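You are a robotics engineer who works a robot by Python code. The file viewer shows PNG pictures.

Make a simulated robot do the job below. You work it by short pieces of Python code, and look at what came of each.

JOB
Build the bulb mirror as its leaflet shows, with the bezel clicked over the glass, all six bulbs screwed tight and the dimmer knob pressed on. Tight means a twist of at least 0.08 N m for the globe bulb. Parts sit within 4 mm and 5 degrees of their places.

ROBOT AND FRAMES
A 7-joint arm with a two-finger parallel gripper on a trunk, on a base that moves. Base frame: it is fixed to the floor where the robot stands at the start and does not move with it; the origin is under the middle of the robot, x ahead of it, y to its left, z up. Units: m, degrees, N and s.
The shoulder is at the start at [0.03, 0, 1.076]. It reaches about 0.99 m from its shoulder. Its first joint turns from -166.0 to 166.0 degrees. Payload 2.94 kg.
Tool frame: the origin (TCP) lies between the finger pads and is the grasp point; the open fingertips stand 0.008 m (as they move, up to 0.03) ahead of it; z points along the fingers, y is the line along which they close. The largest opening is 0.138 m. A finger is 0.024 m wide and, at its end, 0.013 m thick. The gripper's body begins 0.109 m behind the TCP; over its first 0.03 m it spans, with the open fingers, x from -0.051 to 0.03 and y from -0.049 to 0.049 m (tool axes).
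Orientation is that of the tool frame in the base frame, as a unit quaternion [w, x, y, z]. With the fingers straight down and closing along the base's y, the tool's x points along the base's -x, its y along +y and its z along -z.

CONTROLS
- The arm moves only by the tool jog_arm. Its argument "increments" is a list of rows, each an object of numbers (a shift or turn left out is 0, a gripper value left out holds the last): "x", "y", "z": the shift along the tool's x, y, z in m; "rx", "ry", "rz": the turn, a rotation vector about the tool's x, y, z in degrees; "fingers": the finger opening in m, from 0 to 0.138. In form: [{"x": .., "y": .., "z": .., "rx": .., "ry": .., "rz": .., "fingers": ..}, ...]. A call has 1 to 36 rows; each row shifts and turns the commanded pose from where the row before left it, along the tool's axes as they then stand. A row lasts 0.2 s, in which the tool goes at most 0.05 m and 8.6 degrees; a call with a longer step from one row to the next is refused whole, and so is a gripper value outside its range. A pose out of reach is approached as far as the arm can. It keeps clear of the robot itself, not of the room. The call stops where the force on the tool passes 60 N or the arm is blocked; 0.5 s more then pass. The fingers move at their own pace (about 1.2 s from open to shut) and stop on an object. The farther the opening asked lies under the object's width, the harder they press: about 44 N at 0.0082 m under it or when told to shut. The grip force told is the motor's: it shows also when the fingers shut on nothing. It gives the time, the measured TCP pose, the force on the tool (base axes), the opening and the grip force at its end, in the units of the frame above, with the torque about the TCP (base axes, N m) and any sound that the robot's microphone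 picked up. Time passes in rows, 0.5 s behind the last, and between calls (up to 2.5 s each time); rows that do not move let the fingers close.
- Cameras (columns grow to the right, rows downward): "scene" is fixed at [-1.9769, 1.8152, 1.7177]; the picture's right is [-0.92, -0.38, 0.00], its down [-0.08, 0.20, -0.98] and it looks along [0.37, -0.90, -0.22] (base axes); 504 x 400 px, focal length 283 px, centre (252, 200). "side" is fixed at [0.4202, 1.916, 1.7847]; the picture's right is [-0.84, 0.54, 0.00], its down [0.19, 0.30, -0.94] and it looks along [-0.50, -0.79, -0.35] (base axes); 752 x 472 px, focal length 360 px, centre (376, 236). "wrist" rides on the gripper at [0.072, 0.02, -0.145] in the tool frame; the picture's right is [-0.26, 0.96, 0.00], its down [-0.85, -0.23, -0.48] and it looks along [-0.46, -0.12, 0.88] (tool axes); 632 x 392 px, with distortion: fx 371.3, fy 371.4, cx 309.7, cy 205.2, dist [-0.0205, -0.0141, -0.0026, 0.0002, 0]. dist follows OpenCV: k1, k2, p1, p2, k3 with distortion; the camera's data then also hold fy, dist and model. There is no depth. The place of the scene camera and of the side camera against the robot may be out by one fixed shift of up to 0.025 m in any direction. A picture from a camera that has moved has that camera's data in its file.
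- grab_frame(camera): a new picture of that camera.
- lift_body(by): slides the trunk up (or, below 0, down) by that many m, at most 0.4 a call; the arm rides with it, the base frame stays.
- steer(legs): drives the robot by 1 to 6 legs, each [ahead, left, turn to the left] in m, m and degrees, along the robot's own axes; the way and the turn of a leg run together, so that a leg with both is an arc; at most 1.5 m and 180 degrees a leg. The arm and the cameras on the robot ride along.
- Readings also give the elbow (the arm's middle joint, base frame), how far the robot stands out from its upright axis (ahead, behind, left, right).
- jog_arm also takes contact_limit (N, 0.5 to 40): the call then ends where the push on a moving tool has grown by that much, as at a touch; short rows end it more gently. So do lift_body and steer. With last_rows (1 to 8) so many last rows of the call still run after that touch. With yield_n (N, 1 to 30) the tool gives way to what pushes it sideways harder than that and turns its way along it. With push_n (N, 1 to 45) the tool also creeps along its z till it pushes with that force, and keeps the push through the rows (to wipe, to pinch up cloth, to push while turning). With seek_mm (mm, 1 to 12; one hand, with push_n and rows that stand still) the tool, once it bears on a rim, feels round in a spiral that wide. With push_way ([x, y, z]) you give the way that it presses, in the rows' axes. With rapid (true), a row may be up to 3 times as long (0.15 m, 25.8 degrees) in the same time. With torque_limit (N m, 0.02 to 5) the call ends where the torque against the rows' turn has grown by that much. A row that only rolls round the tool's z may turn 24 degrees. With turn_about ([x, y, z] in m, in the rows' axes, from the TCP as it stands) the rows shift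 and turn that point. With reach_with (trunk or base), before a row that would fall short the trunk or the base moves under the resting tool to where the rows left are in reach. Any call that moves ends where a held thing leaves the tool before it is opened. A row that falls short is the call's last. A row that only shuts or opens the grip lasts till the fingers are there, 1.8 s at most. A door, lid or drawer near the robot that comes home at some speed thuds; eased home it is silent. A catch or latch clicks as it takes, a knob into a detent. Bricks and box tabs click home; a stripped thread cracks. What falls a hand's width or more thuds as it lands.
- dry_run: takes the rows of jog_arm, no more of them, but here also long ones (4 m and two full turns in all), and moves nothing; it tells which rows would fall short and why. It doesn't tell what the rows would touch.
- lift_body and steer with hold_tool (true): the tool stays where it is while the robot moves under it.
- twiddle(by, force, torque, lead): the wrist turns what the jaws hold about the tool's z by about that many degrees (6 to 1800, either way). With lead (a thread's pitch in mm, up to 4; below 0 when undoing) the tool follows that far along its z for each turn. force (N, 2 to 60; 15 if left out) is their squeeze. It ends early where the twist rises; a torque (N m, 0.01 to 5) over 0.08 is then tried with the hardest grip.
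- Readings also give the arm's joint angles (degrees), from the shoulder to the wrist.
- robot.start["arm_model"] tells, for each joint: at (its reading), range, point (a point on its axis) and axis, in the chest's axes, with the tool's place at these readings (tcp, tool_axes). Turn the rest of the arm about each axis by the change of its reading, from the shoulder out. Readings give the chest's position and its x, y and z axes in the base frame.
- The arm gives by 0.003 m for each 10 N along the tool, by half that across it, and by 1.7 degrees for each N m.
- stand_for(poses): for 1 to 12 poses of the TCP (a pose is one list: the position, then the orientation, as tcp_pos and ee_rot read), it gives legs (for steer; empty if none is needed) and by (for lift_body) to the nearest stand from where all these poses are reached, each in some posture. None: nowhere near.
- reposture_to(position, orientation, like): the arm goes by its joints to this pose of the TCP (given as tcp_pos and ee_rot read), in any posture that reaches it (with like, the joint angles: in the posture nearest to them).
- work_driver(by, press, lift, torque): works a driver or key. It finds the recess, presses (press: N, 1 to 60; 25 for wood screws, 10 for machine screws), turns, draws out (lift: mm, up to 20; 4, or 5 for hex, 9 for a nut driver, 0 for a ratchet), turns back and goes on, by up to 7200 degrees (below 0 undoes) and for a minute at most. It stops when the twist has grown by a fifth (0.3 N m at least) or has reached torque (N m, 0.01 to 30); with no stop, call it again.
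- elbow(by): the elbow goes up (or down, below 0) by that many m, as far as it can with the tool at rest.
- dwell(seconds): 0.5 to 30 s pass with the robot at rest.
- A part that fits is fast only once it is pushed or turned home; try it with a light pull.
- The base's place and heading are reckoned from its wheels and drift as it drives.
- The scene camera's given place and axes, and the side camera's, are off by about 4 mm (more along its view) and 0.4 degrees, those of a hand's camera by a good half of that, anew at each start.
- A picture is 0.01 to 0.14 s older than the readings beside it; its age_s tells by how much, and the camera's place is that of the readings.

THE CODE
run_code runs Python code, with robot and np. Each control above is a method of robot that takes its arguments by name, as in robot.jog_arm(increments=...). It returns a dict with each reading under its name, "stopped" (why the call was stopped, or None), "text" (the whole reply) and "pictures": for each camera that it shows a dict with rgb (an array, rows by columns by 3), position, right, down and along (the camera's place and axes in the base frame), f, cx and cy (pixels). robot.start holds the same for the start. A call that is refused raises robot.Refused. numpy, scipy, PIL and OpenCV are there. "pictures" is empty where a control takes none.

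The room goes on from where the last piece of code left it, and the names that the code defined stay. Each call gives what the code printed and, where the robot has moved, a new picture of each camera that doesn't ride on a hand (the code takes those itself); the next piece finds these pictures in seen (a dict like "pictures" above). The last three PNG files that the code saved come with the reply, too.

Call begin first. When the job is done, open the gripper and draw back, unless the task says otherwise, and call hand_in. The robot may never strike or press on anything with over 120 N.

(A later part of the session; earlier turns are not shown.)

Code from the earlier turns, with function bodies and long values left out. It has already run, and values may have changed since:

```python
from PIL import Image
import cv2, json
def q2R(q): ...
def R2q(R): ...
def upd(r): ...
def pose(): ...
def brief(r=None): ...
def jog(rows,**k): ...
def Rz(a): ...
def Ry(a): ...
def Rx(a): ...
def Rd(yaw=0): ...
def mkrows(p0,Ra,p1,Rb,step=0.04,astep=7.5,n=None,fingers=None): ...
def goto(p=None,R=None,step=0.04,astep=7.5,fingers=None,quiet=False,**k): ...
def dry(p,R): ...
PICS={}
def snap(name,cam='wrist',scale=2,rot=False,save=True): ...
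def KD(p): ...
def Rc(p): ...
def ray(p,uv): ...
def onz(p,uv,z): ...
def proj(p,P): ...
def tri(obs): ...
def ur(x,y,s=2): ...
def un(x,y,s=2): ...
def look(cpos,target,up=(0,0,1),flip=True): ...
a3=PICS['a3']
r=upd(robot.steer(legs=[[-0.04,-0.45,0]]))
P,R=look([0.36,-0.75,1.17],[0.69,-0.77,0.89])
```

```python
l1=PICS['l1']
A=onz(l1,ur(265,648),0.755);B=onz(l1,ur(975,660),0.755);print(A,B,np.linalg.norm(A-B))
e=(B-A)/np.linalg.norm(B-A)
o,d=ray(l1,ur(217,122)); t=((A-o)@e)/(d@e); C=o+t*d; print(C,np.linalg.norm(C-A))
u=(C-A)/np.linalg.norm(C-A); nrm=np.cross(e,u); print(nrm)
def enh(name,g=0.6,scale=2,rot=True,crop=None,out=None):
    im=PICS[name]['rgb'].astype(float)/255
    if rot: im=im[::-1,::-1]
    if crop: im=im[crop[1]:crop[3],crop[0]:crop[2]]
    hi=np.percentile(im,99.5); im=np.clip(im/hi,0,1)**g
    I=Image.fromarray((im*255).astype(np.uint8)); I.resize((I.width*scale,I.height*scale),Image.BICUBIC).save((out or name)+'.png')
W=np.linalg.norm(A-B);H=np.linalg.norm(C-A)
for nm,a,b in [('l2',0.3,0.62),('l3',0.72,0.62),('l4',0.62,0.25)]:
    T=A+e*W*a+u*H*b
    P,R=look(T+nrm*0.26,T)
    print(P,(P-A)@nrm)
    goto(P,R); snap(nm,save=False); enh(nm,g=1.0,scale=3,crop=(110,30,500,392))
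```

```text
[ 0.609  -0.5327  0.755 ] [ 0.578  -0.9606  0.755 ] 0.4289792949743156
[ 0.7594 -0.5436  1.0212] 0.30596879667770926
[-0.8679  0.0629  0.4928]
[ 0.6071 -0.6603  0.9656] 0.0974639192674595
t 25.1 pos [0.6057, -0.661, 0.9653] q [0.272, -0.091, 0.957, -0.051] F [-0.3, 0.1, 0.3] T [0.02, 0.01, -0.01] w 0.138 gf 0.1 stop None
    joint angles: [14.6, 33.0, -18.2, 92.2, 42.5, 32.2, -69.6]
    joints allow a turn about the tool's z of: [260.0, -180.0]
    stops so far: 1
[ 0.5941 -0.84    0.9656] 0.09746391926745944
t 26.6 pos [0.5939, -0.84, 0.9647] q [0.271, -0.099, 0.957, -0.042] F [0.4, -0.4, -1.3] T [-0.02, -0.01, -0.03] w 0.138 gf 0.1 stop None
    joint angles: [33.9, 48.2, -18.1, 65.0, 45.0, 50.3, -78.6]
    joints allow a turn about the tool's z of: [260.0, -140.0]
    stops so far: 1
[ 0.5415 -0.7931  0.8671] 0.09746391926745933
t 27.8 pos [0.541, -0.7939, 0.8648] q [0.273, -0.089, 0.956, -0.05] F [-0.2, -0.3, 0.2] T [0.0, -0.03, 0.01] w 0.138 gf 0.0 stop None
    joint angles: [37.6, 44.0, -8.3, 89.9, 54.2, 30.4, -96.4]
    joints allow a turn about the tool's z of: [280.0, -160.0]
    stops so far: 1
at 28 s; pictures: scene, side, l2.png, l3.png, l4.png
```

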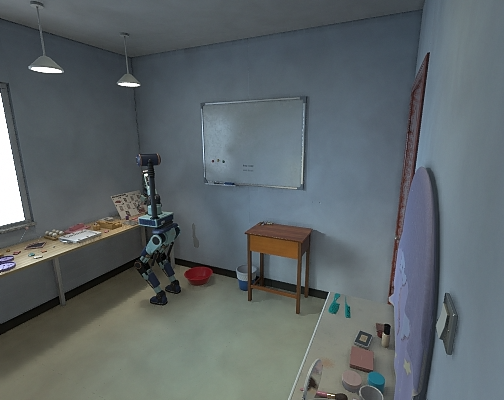

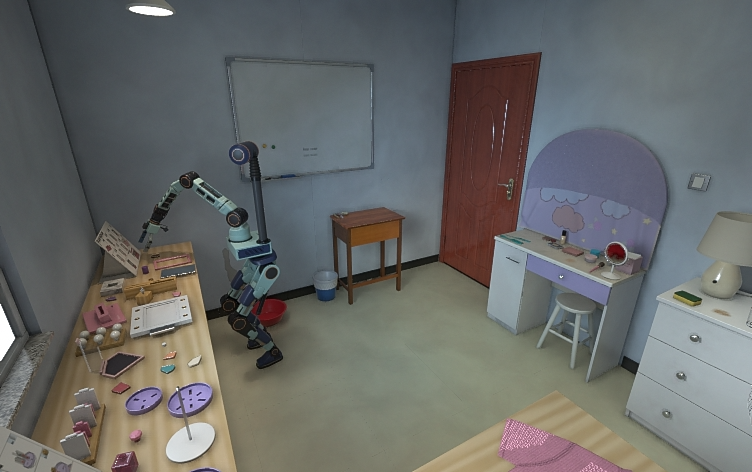

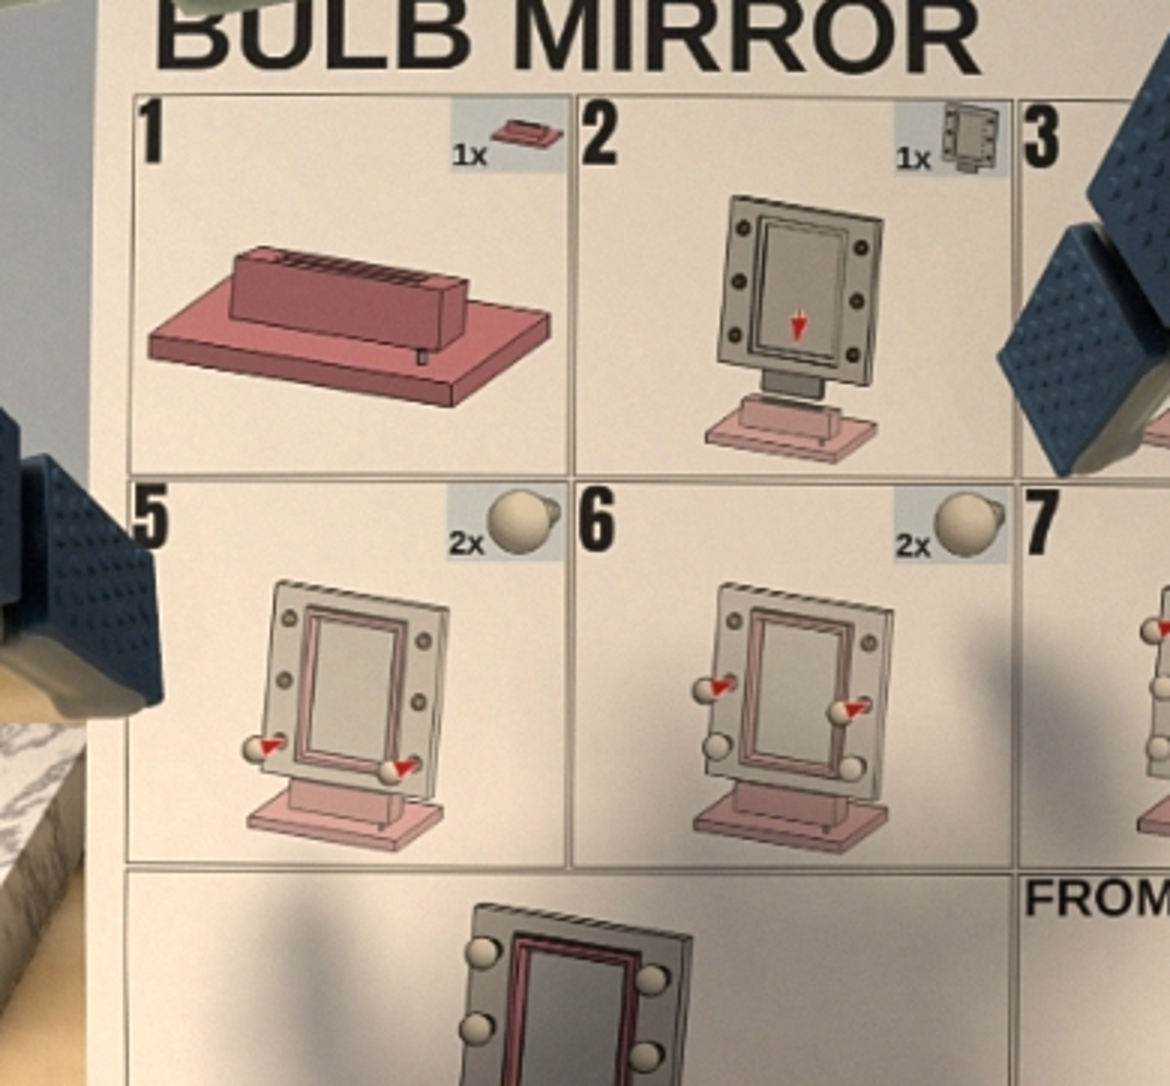

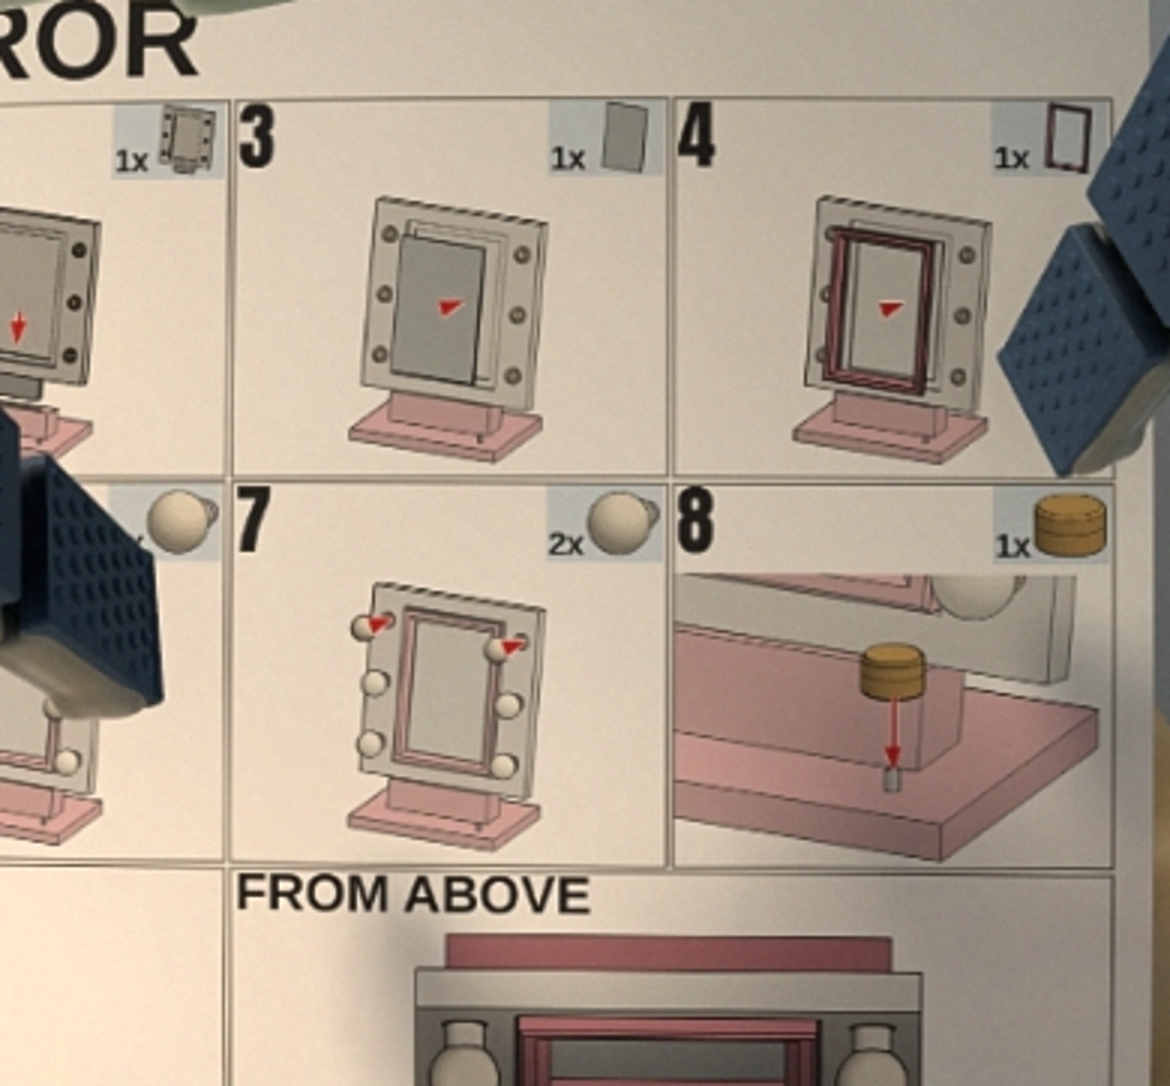

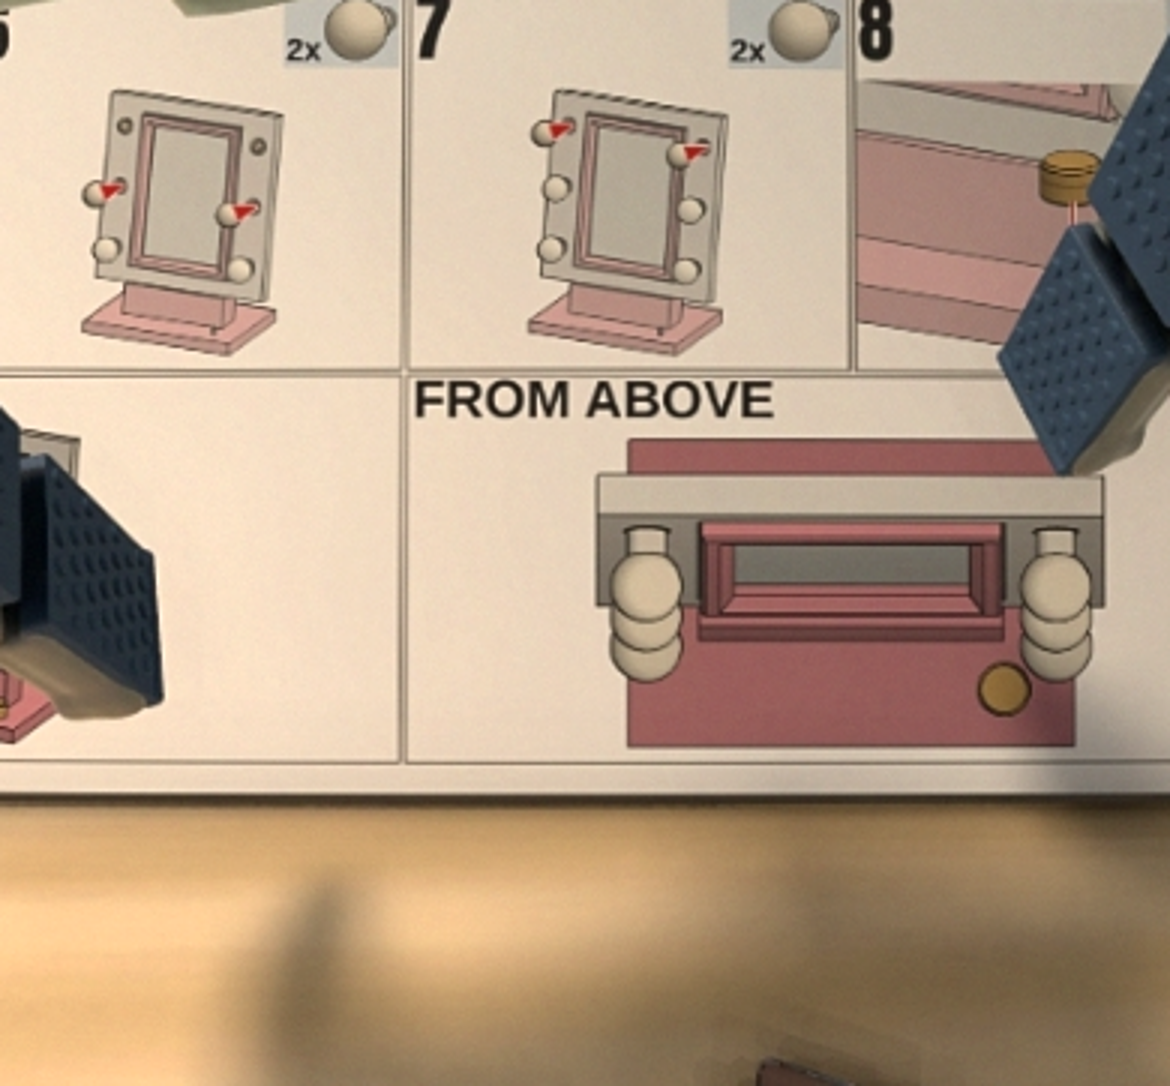

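```python
goto([0.45,-0.72,1.0],Rd(0),quiet=True)
P,R=look([0.36,-0.68,1.10],[0.42,-0.68,0.75],up=(1,0,0)); goto(P,R); snap('b1',rot=True)
P,R=look([0.33,-0.47,1.10],[0.41,-0.47,0.75],up=(1,0,0)); goto(P,R); snap('b2',rot=True)
P,R=look([0.22,-0.58,1.0],[0.41,-0.58,0.75],up=(1,0,0)); dry(P,R); goto(P,R); snap('b3',rot=True)
```

```text
t 30.6 pos [0.3835, -0.6788, 0.9382] q [-0.161, -0.133, 0.978, 0.02] F [-0.9, 0.2, -0.4] T [0.02, -0.02, 0.04] w 0.138 gf 0.1 stop None
    joint angles: [7.6, 39.1, -33.5, 86.8, 9.5, 74.7, -56.2]
    joints allow a turn about the tool's z of: [270.0, -130.0]
    stops so far: 1
t 32.2 pos [0.3648, -0.4699, 0.9428] q [-0.134, -0.132, 0.982, 0.02] F [-0.1, -0.5, -0.5] T [0.03, 0.0, -0.01] w 0.138 gf 0.0 stop None
    joint angles: [-16.7, 23.3, -30.7, 109.0, 9.2, 66.4, -33.2]
    joints allow a turn about the tool's z of: [260.0, -150.0]
    stops so far: 1
every row is in reach
t 33.5 pos [0.3155, -0.5776, 0.8663] q [0.073, -0.135, 0.988, -0.01] F [0.5, 0.2, 0.0] T [-0.01, 0.04, 0.01] w 0.138 gf 0.0 stop None
    joint angles: [6.8, 15.5, -26.9, 134.9, 26.4, 26.4, -70.6]
    joints allow a turn about the tool's z of: [280.0, -190.0]
    stops so far: 1
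at 33 s; pictures: scene, side, b1.png, b2.png, b3.png
```

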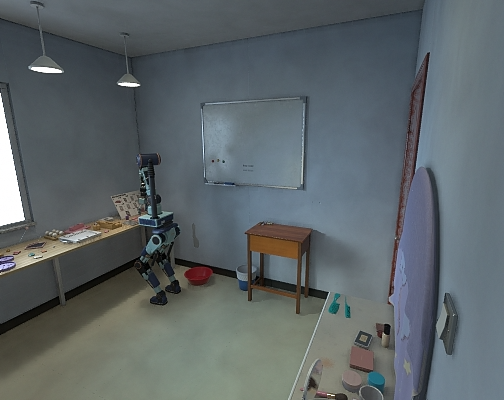

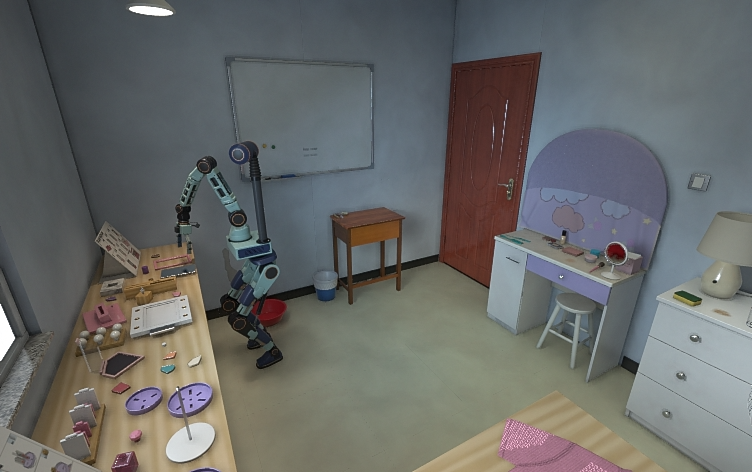

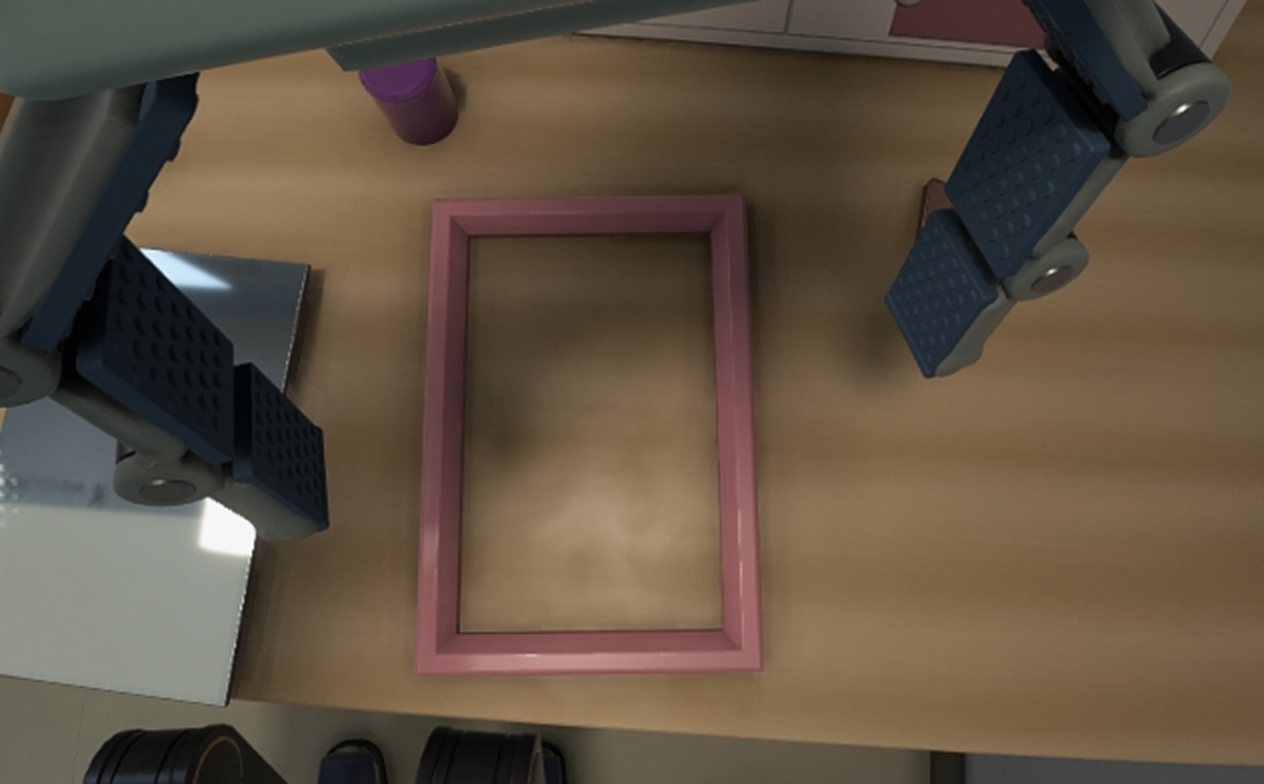

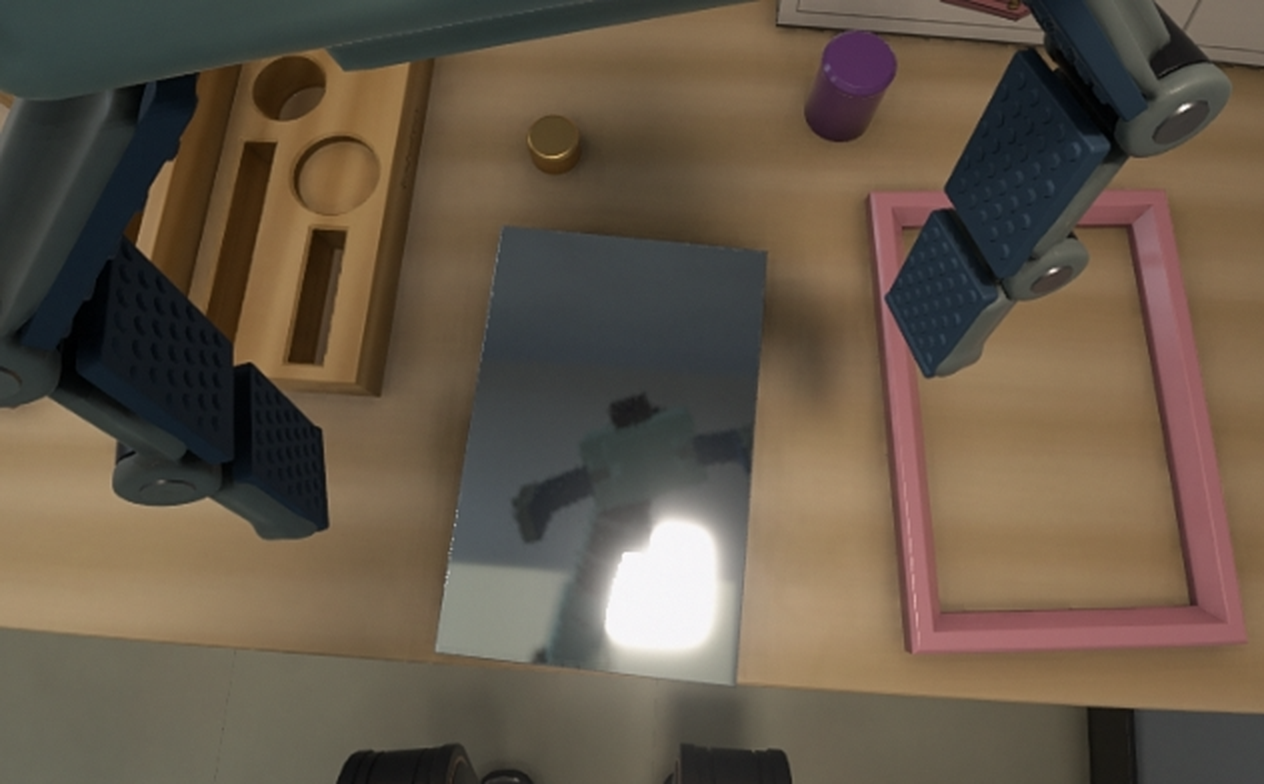

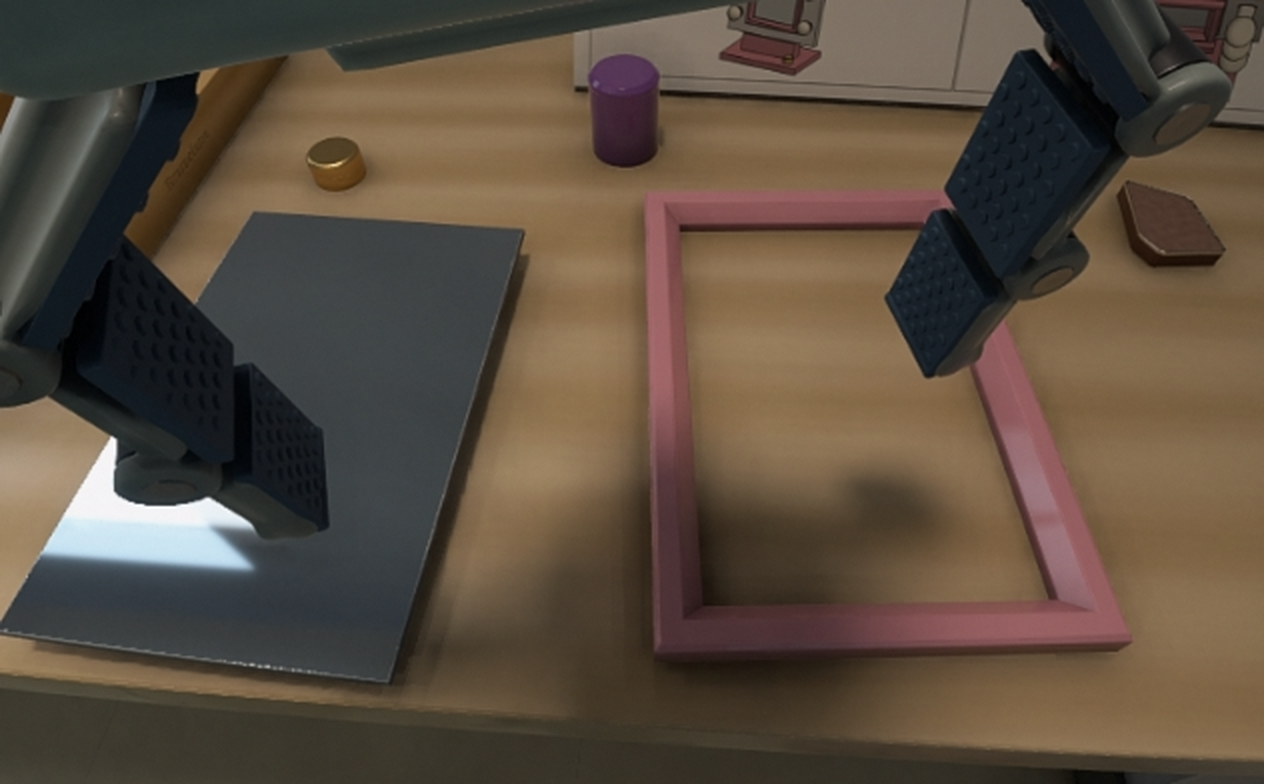

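```python
b1,b2,b3=PICS['b1'],PICS['b2'],PICS['b3']
print('glass FR',tri([(b1,ur(308,265)),(b2,ur(767,252)),(b3,ur(524,230))]))
print('glass NR',tri([(b1,ur(226,705)),(b2,ur(735,685)),(b3,ur(390,682))]))
print('glass FL',tri([(b2,ur(504,227)),(b3,ur(254,212))]))
print('glass NL',tri([(b2,ur(436,652)),(b3,ur(-1,631))]))
print('bez FL',tri([(b1,ur(433,200)),(b2,ur(868,192)),(b3,ur(646,193))]))
print('bez NL',tri([(b1,ur(417,673)),(b2,ur(908,652)),(b3,ur(655,652))]))
print('bez NR',tri([(b1,ur(763,669)),(b2,ur(1246,642)),(b3,ur(1131,642))]))
print('bez FR',tri([(b1,ur(744,194)),(b2,ur(1166,190))]))
P,R=look([0.36,-0.80,0.87],[0.38,-0.50,0.77]); print(P,R); dry(P,R)
```

```text
glass FR (array([ 0.4654, -0.5244,  0.7763]), [array([1.1, 0.4]), array([-0.2,  0.2]), array([-0.7, -0.7])])
glass NR (array([ 0.2766, -0.5049,  0.7753]), [array([1.2, 0.9]), array([-0.3, -0.3]), array([-1.1, -1.1])])
glass FL (array([ 0.4767, -0.4013,  0.778 ]), [array([ 0.4, -0.3]), array([-0.4,  0.2])])
glass NL (array([ 0.2892, -0.3813,  0.7768]), [array([ 0.2, -0.3]), array([-0.4,  0.3])])
bez FL (array([ 0.5006, -0.5772,  0.7675]), [array([0.9, 0.5]), array([-1. ,  0.4]), array([ 0.1, -1.1])])
bez NL (array([ 0.2882, -0.581 ,  0.7646]), [array([1.1, 1.1]), array([-0.9,  0.2]), array([-0.3, -1.9])])
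bez NR (array([ 0.291 , -0.7291,  0.7669]), [array([0.6, 0.7]), array([-1. ,  0.1]), array([-0.1, -1.1])])
bez FR (array([ 0.5036, -0.7253,  0.7669]), [array([-0. , -0.5]), array([-0. ,  0.4])])
[ 0.3688 -0.6469  0.816 ] [[ 0.2168 -0.9751  0.0472]
 [-0.7209 -0.1273  0.6813]
 [-0.6583 -0.1817 -0.7305]]
every row is in reach
at 33 s; pictures: scene, side
```

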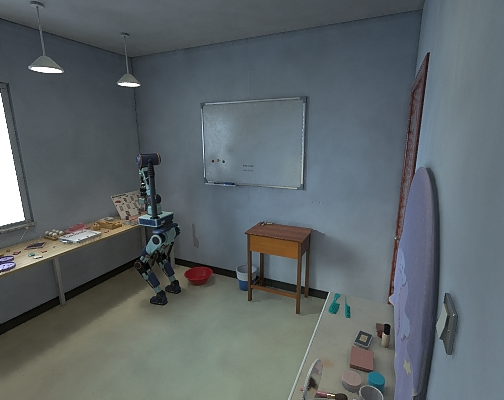

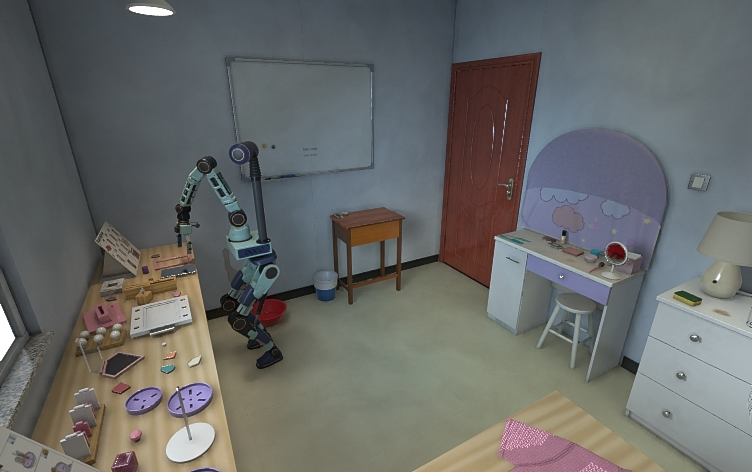

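```python
goto([0.36,-0.66,0.92],R,quiet=True)
P,R=look([0.36,-0.83,0.865],[0.38,-0.50,0.79]); print(P)
goto(P,R); snap('b4',rot=True); enh('b4',0.7)
```

```text
[ 0.3682 -0.6723  0.8262]
t 37.6 pos [0.3675, -0.6716, 0.8245] q [-0.336, 0.708, -0.574, -0.24] F [-0.4, -0.5, -0.3] T [0.01, -0.01, 0.03] w 0.138 gf 0.1 stop None
    joint angles: [54.8, 58.8, 3.1, 77.3, 27.6, 84.5, -166.7]
    joints allow a turn about the tool's z of: [360.0, -60.0]
    stops so far: 1
at 38 s; pictures: scene, side, b4.png
```

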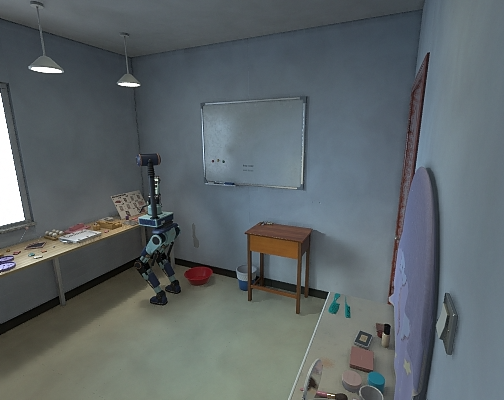

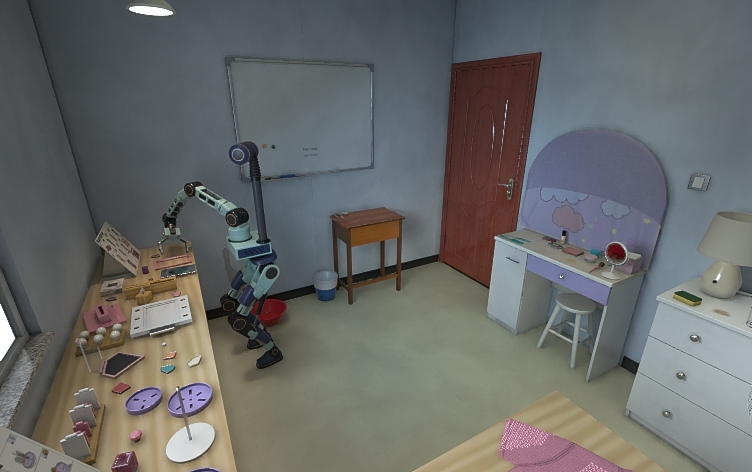

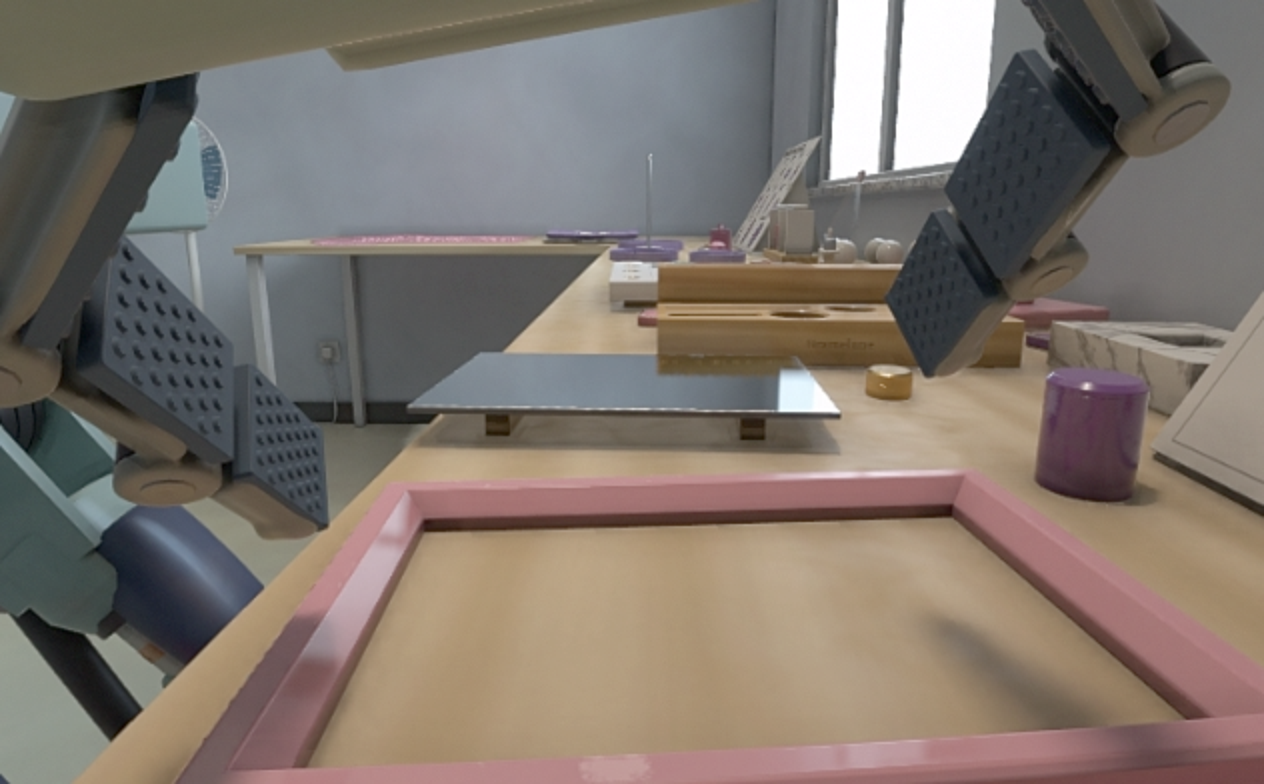

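```python
sc=robot.start['pictures']['scene']
print('basin',onz(sc,(199,275),0.08),onz(sc,(184,272),0.1),onz(sc,(214,272),0.1))
P,R=look([0.33,-0.90,0.85],[0.34,-0.65,0.77]); print(P); 
r=dry(P,R)
if 'every row' in r['text']:
    goto(P,R); snap('b5',rot=True); enh('b5',0.8)
```

```text
basin [-0.1801 -0.8485  0.08  ] [ 0.0098 -0.8115  0.1   ] [-0.3292 -0.9517  0.1   ]
[ 0.3348 -0.7461  0.7978]
every row is in reach
t 38.6 pos [0.3361, -0.7477, 0.7985] q [-0.302, 0.726, -0.577, -0.219] F [-0.6, -0.4, 0.0] T [-0.01, 0.01, -0.01] w 0.138 gf 0.1 stop None
    joint angles: [62.3, 64.9, 7.3, 66.6, 17.6, 85.9, -166.6]
    joints allow a turn about the tool's z of: [360.0, -50.0]
    stops so far: 1
at 39 s; pictures: scene, side, b5.png
```

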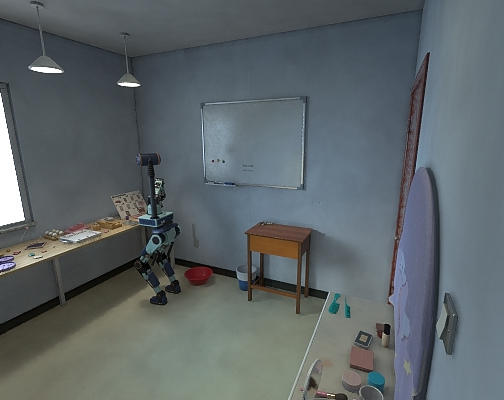

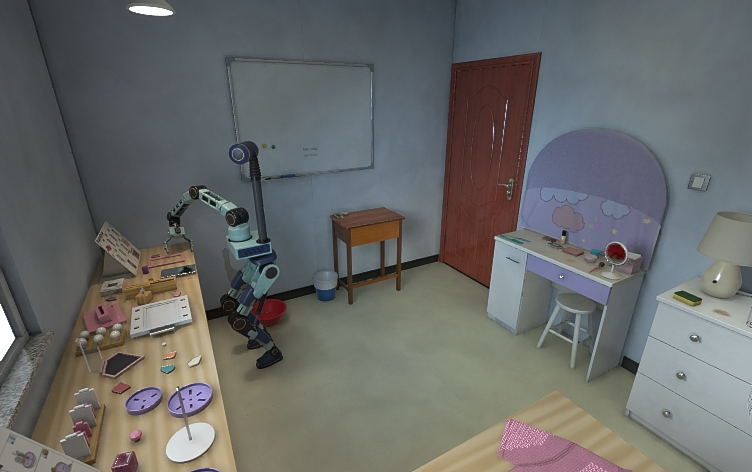

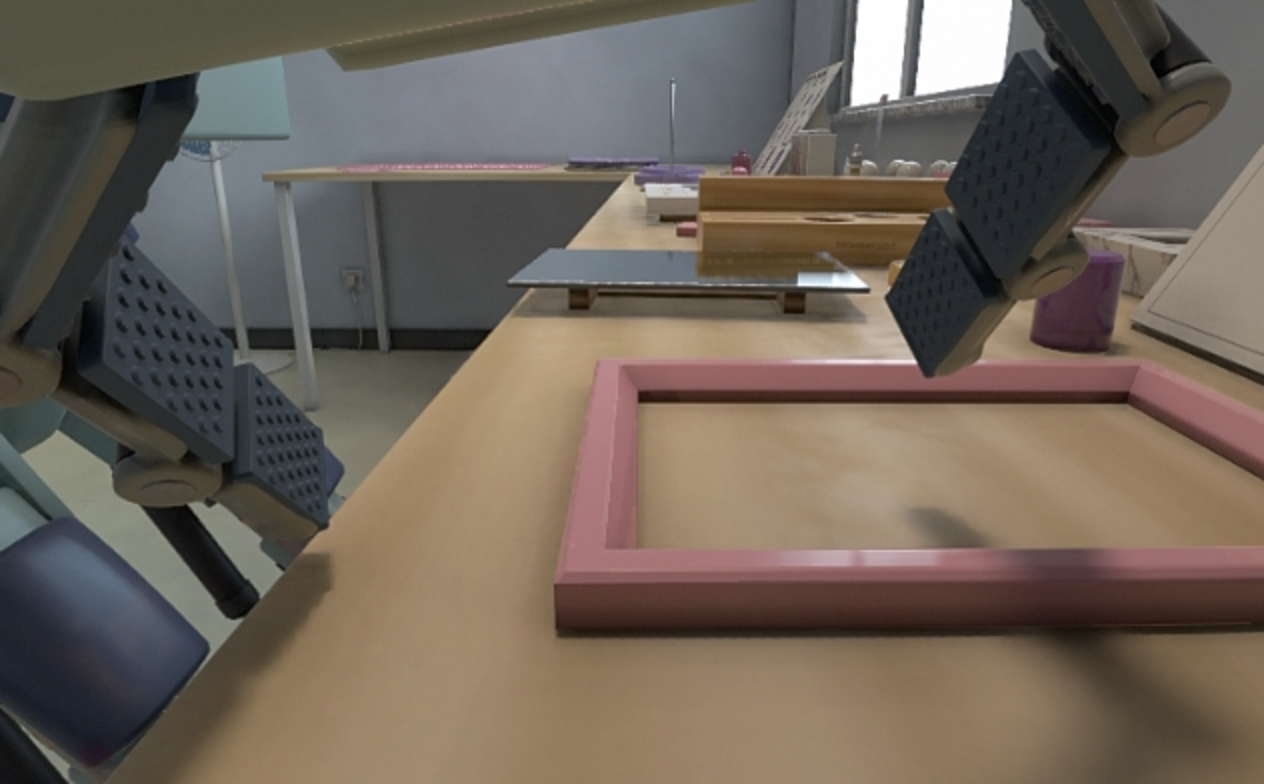

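```python
p,R=pose()
goto(p+[0,0,0.15],R,quiet=True)
goto([0.36,-0.5,1.05],Rd(0))
r=upd(robot.steer(legs=[[0.02,0.36,0]])); brief(r); print(r['robot x, y, heading'], r['chest position'],r['stands out'])
```

```text
t 43.3 pos [0.3574, -0.5011, 1.052] q [0.0, -0.003, 1.0, -0.001] F [0.2, 0.9, -0.6] T [0.03, -0.03, -0.03] w 0.138 gf 0.1 stop None
    joint angles: [26.3, 1.7, 11.5, 112.5, -0.4, 65.9, -14.3]
    joints allow a turn about the tool's z of: [180.0, -150.0]
    stops so far: 1
t 47.0 pos [0.3734, -0.1488, 1.0519] q [0.0, -0.005, 1.0, 0.001] F [-0.5, 0.4, -0.6] T [0.04, 0.01, 0.02] w 0.138 gf 0.1 stop None
    joint angles: [26.4, 1.7, 11.5, 112.5, -0.2, 65.9, -14.8]
    stops so far: 1
[-0.0208, -0.0543, 0.5] [-0.0222, -0.0553, 1.0779] [0.446, 0.283, 0.283, 0.283]
at 47 s; pictures: scene, side
```

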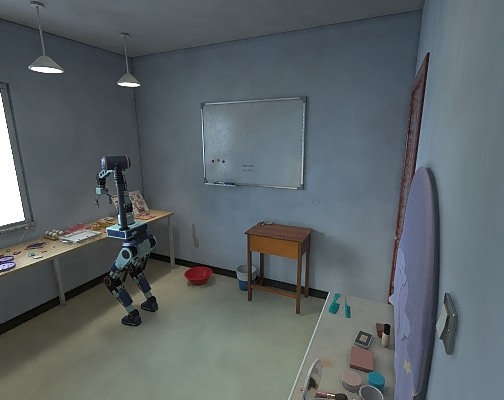

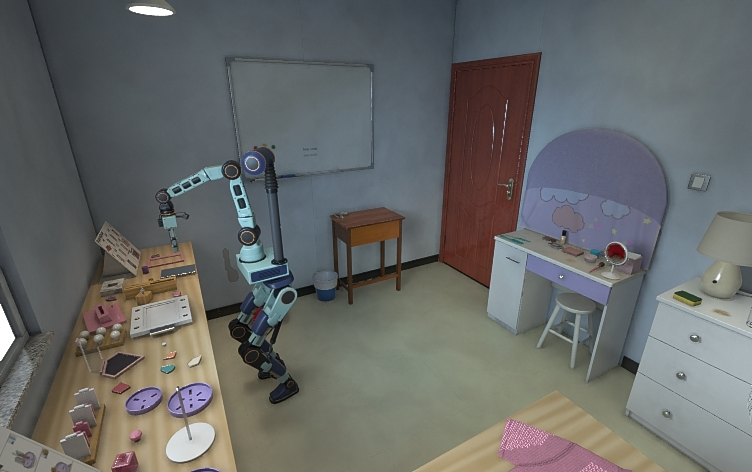

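```python
views=[([0.40,0.0,1.18],[0.48,0.0,0.78],(1,0,0)),
       ([0.25,0.0,1.12],[0.48,0.0,0.78],(1,0,0)),
       ([0.36,0.16,1.14],[0.48,0.0,0.78],(1,-0.9,0)),
       ([0.46,0.16,1.14],[0.48,0.0,0.78],(0,-1,0)),
       ([0.40,0.0,1.14],[0.50,0.0,0.78],(1,-0.3,0)),
       ([0.36,-0.16,1.14],[0.48,0.0,0.78],(1,0.9,0)),
       ([0.46,-0.16,1.14],[0.48,0.0,0.78],(0,1,0)),
       ([0.32,-0.05,1.10],[0.50,0.0,0.78],(1,0.3,0))]
for i,(c,t,u) in enumerate(views):
    P,R=look(c,t,up=u)
    r=goto(P,R,quiet=True); r=jog([{},{}])
    print(i,np.round(pose()[0]-P,4),r['joint angles'],r['stopped'])
    snap('c%d'%i,save=False)
M=np.vstack([np.hstack([PICS['c%d'%(2*j+k)]['rgb'] for k in range(2)]) for j in range(4)])
Image.fromarray(M).save('m.png')
```

```text
0 [0.0011 0.0019 0.0003] [9.7, 24.2, 20.5, 91.5, -5.0, 82.5, -3.1] None
1 [-0.0007 -0.0004  0.0005] [12.3, -3.9, 21.4, 130.9, 0.2, 47.7, -5.6] None
2 [-0.0003 -0.0014  0.0004] [-1.1, 17.3, 24.9, 104.2, -10.4, 65.8, 57.5] None
3 [-0.0006  0.0008  0.0009] [-2.4, 19.1, 15.9, 101.7, -2.0, 55.9, 93.6] None
4 [ 0.0014 -0.0007 -0.0023] [20.9, 25.5, 28.6, 97.7, -2.4, 70.5, 9.2] None
5 [-0.0008  0.0009  0.0011] [43.0, 13.9, 38.6, 110.5, -5.4, 63.0, -59.1] None
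6 [ 0.0006 -0.0007 -0.0006] [41.3, 20.3, 45.4, 106.3, -22.0, 57.8, -91.1] None
7 [-0.0003 -0.0008  0.0006] [28.8, 10.7, 35.3, 120.7, -8.8, 49.2, -19.5] None
at 66 s; pictures: scene, side, m.png
```

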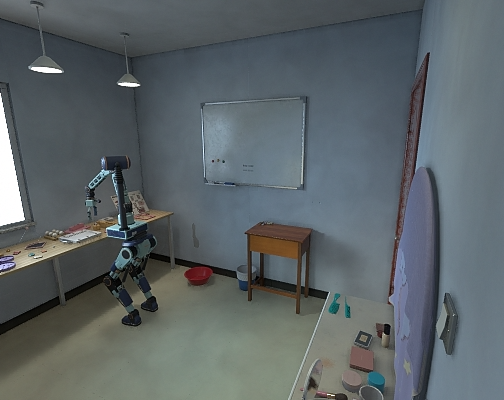

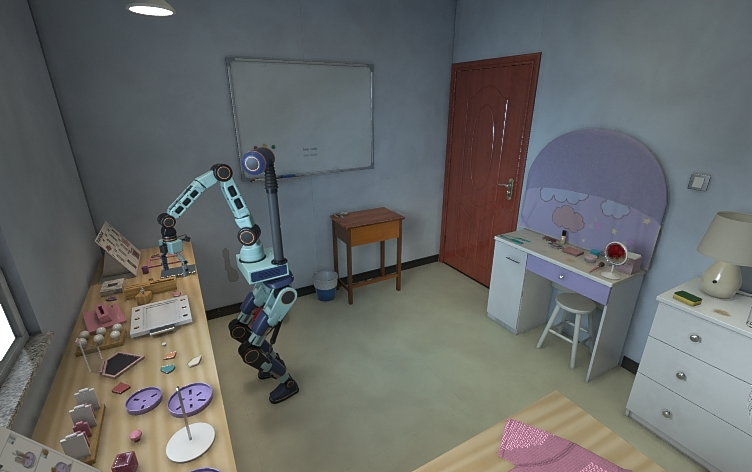

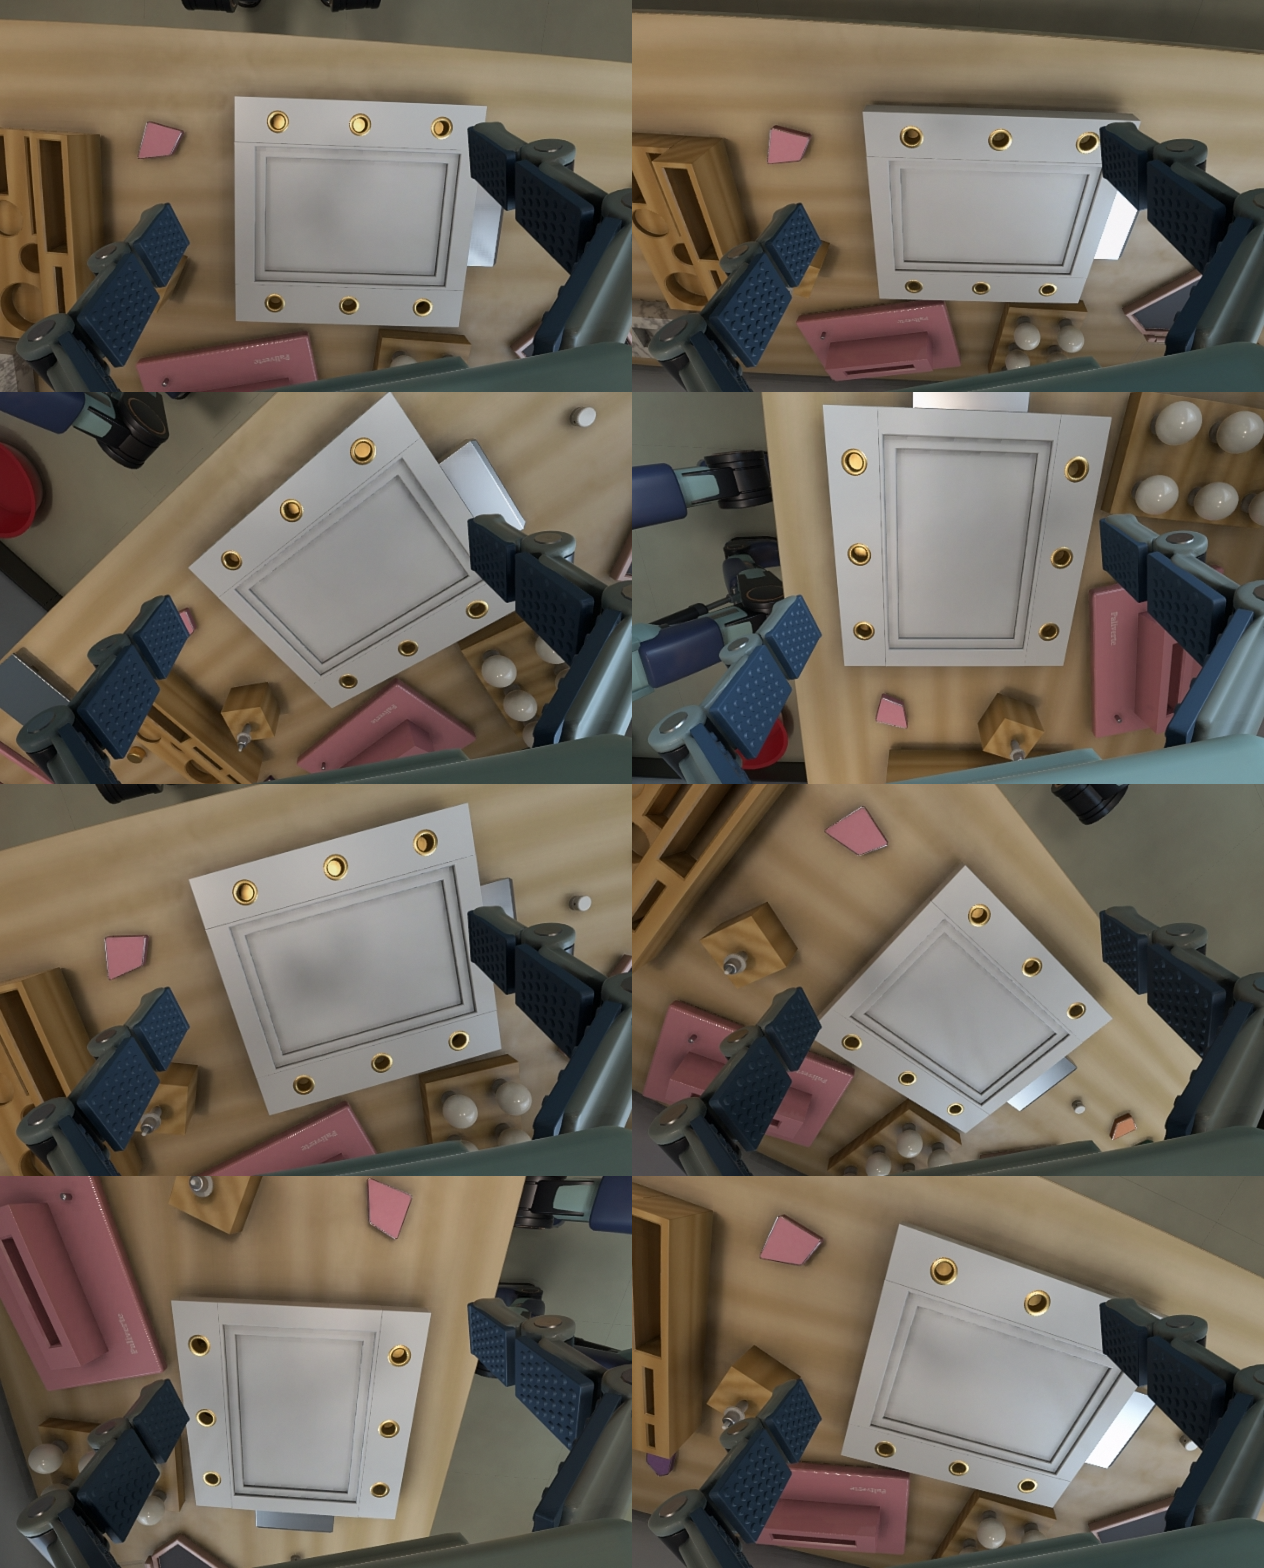

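```python
from scipy.ndimage import map_coordinates, gaussian_filter
from scipy.optimize import least_squares
def ring(p,uv,r0,dbg=False):
    im=p['rgb'].astype(float)
    uv=np.array(uv,float)
    for it in range(3):
        th=np.linspace(0,2*np.pi,48,endpoint=False); rs=np.arange(r0*1.45,r0*0.5,-0.1)
        pts=[]
        for t in th:
            x=uv[0]+rs*np.cos(t); y=uv[1]+rs*np.sin(t)
            b=map_coordinates(im[...,2],[y,x],order=1); r_=map_coordinates(im[...,0],[y,x],order=1)
            v=b/np.maximum(r_,1)
            v0=v[:8].mean(); vmin=v.min()
            if v0-vmin<0.15: continue
            k=np.argmax(v<v0-0.13)
            pts.append((x[k],y[k]))
        pts=np.array(pts,np.float32)
        if len(pts)<20: return None
        for j in range(2):
            (cx,cy),(a,b),an=cv2.fitEllipse(pts)
            c,s=np.cos(np.radians(an)),np.sin(np.radians(an)); q=pts-[cx,cy]
            e=np.hypot((q@[c,s])/(a/2),(q@[-s,c])/(b/2))-1
            keep=np.abs(e)<max(2.5*np.std(e),0.02); pts=pts[keep]
        uv=np.array([cx,cy])
    return uv,(a,b),float(np.std(e))
init={0:[(279,122),(360,124),(442,127),(275,303),(348,305),(423,308)]}
zf=0.797
SK=np.array([onz(PICS['c0'],u,zf) for u in init[0]])
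obs=[]
for i in range(8):
    p=PICS['c%d'%i]
    for j in range(6):
        uv=proj(p,SK[j])[0]; d=(SK[j]-p['position'])@p['along']
        if i==7 and j==2: continue
        o=ring(p,uv,0.0115*371/d)
        if o: obs.append((i,j,o[0])); print(i,j,np.round(o[0]-uv,1),np.round(np.array(o[1])*d/371*1000,1),round(o[2],3))
```

```text
0 0 [-1.5 -0.8] [22.9 23.5] 0.006
0 1 [-0.4  0.2] [22.9 23.6] 0.007
0 2 [-0.9  0.3] [22.5 23.9] 0.011
0 3 [-0.8 -0.7] [21.8 22.6] 0.007
0 4 [ 0.6 -0.2] [21.7 23. ] 0.011
0 5 [-0.8 -1.2] [21.8 23. ] 0.013
1 0 [-0.9 -3.1] [21.6 23. ] 0.009
1 1 [ 0.6 -2.1] [21.3 23.2] 0.02
1 2 [ 2.5 -1.9] [21.8 28.4] 0.118
1 3 [-0.  -1.8] [16.6 21.9] 0.017
1 4 [ 1.3 -1.8] [16.3 22.6] 0.024
1 5 [ 0.3 -2.5] [16.5 22.8] 0.03
2 0 [ 1.7 -0.5] [20.5 23.1] 0.007
2 1 [ 3.4 -0.4] [22.2 23.2] 0.005
2 2 [3.4 0.1] [22.9 24.4] 0.008
2 3 [ 1.8 -0.7] [18.  22.2] 0.01
2 4 [ 3.2 -1.2] [19.1 22.7] 0.01
2 5 [ 1.7 -1.4] [19.7 24.4] 0.01
3 0 [ 3.8 -1. ] [20.3 23. ] 0.005
3 1 [ 5.  -2.1] [21.7 23.4] 0.007
3 2 [ 5.5 -1.7] [22.5 24.8] 0.008
3 3 [ 3.5 -1.9] [19.5 23. ] 0.009
3 4 [ 4.4 -3.3] [20.9 23.7] 0.006
3 5 [ 3.5 -2. ] [21.7 25.1] 0.008
4 0 [0.2 1.7] [22.8 23.6] 0.006
4 1 [1.5 2.3] [22.7 23.9] 0.006
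4 2 [0.8 2.4] [22.3 24.4] 0.011
4 3 [1.1 0.7] [21.  22.4] 0.007
4 4 [2.4 0.6] [21.  22.9] 0.011
4 5 [0.7 0.1] [20.9 23.2] 0.011
5 0 [-2.1 -4.6] [22.1 23.4] 0.013
5 1 [-1.6 -2.6] [20.5 23.4] 0.017
5 2 [-1.7 -2.6] [18.9 23.2] 0.014
5 3 [-2.1 -2.5] [19.2 23.2] 0.011
5 4 [-1.  -1.6] [18.6 23. ] 0.014
5 5 [-1.2 -2.6] [17.5 23.1] 0.01
6 0 [ 3. -6.] [21.7 23.8] 0.008
6 1 [ 1.7 -4.2] [20.1 23.4] 0.011
6 2 [ 1.4 -4.1] [18.9 22.9] 0.012
6 3 [ 1.9 -4.9] [21.4 23.7] 0.013
6 4 [ 1.4 -3.2] [20.  23.7] 0.017
6 5 [ 1.9 -3.8] [18.8 23. ] 0.014
7 0 [-2.8 -1.6] [22.9 23.2] 0.01
7 1 [-1.8 -0.1] [21.4 23.9] 0.022
7 3 [-1.3 -0.6] [17.7 22.3] 0.011
7 4 [ 0.  -0.2] [17.7 22.5] 0.015
7 5 [-1.  -1.2] [17.3 22.9] 0.01
at 66 s; pictures: none, as the robot has not moved
```

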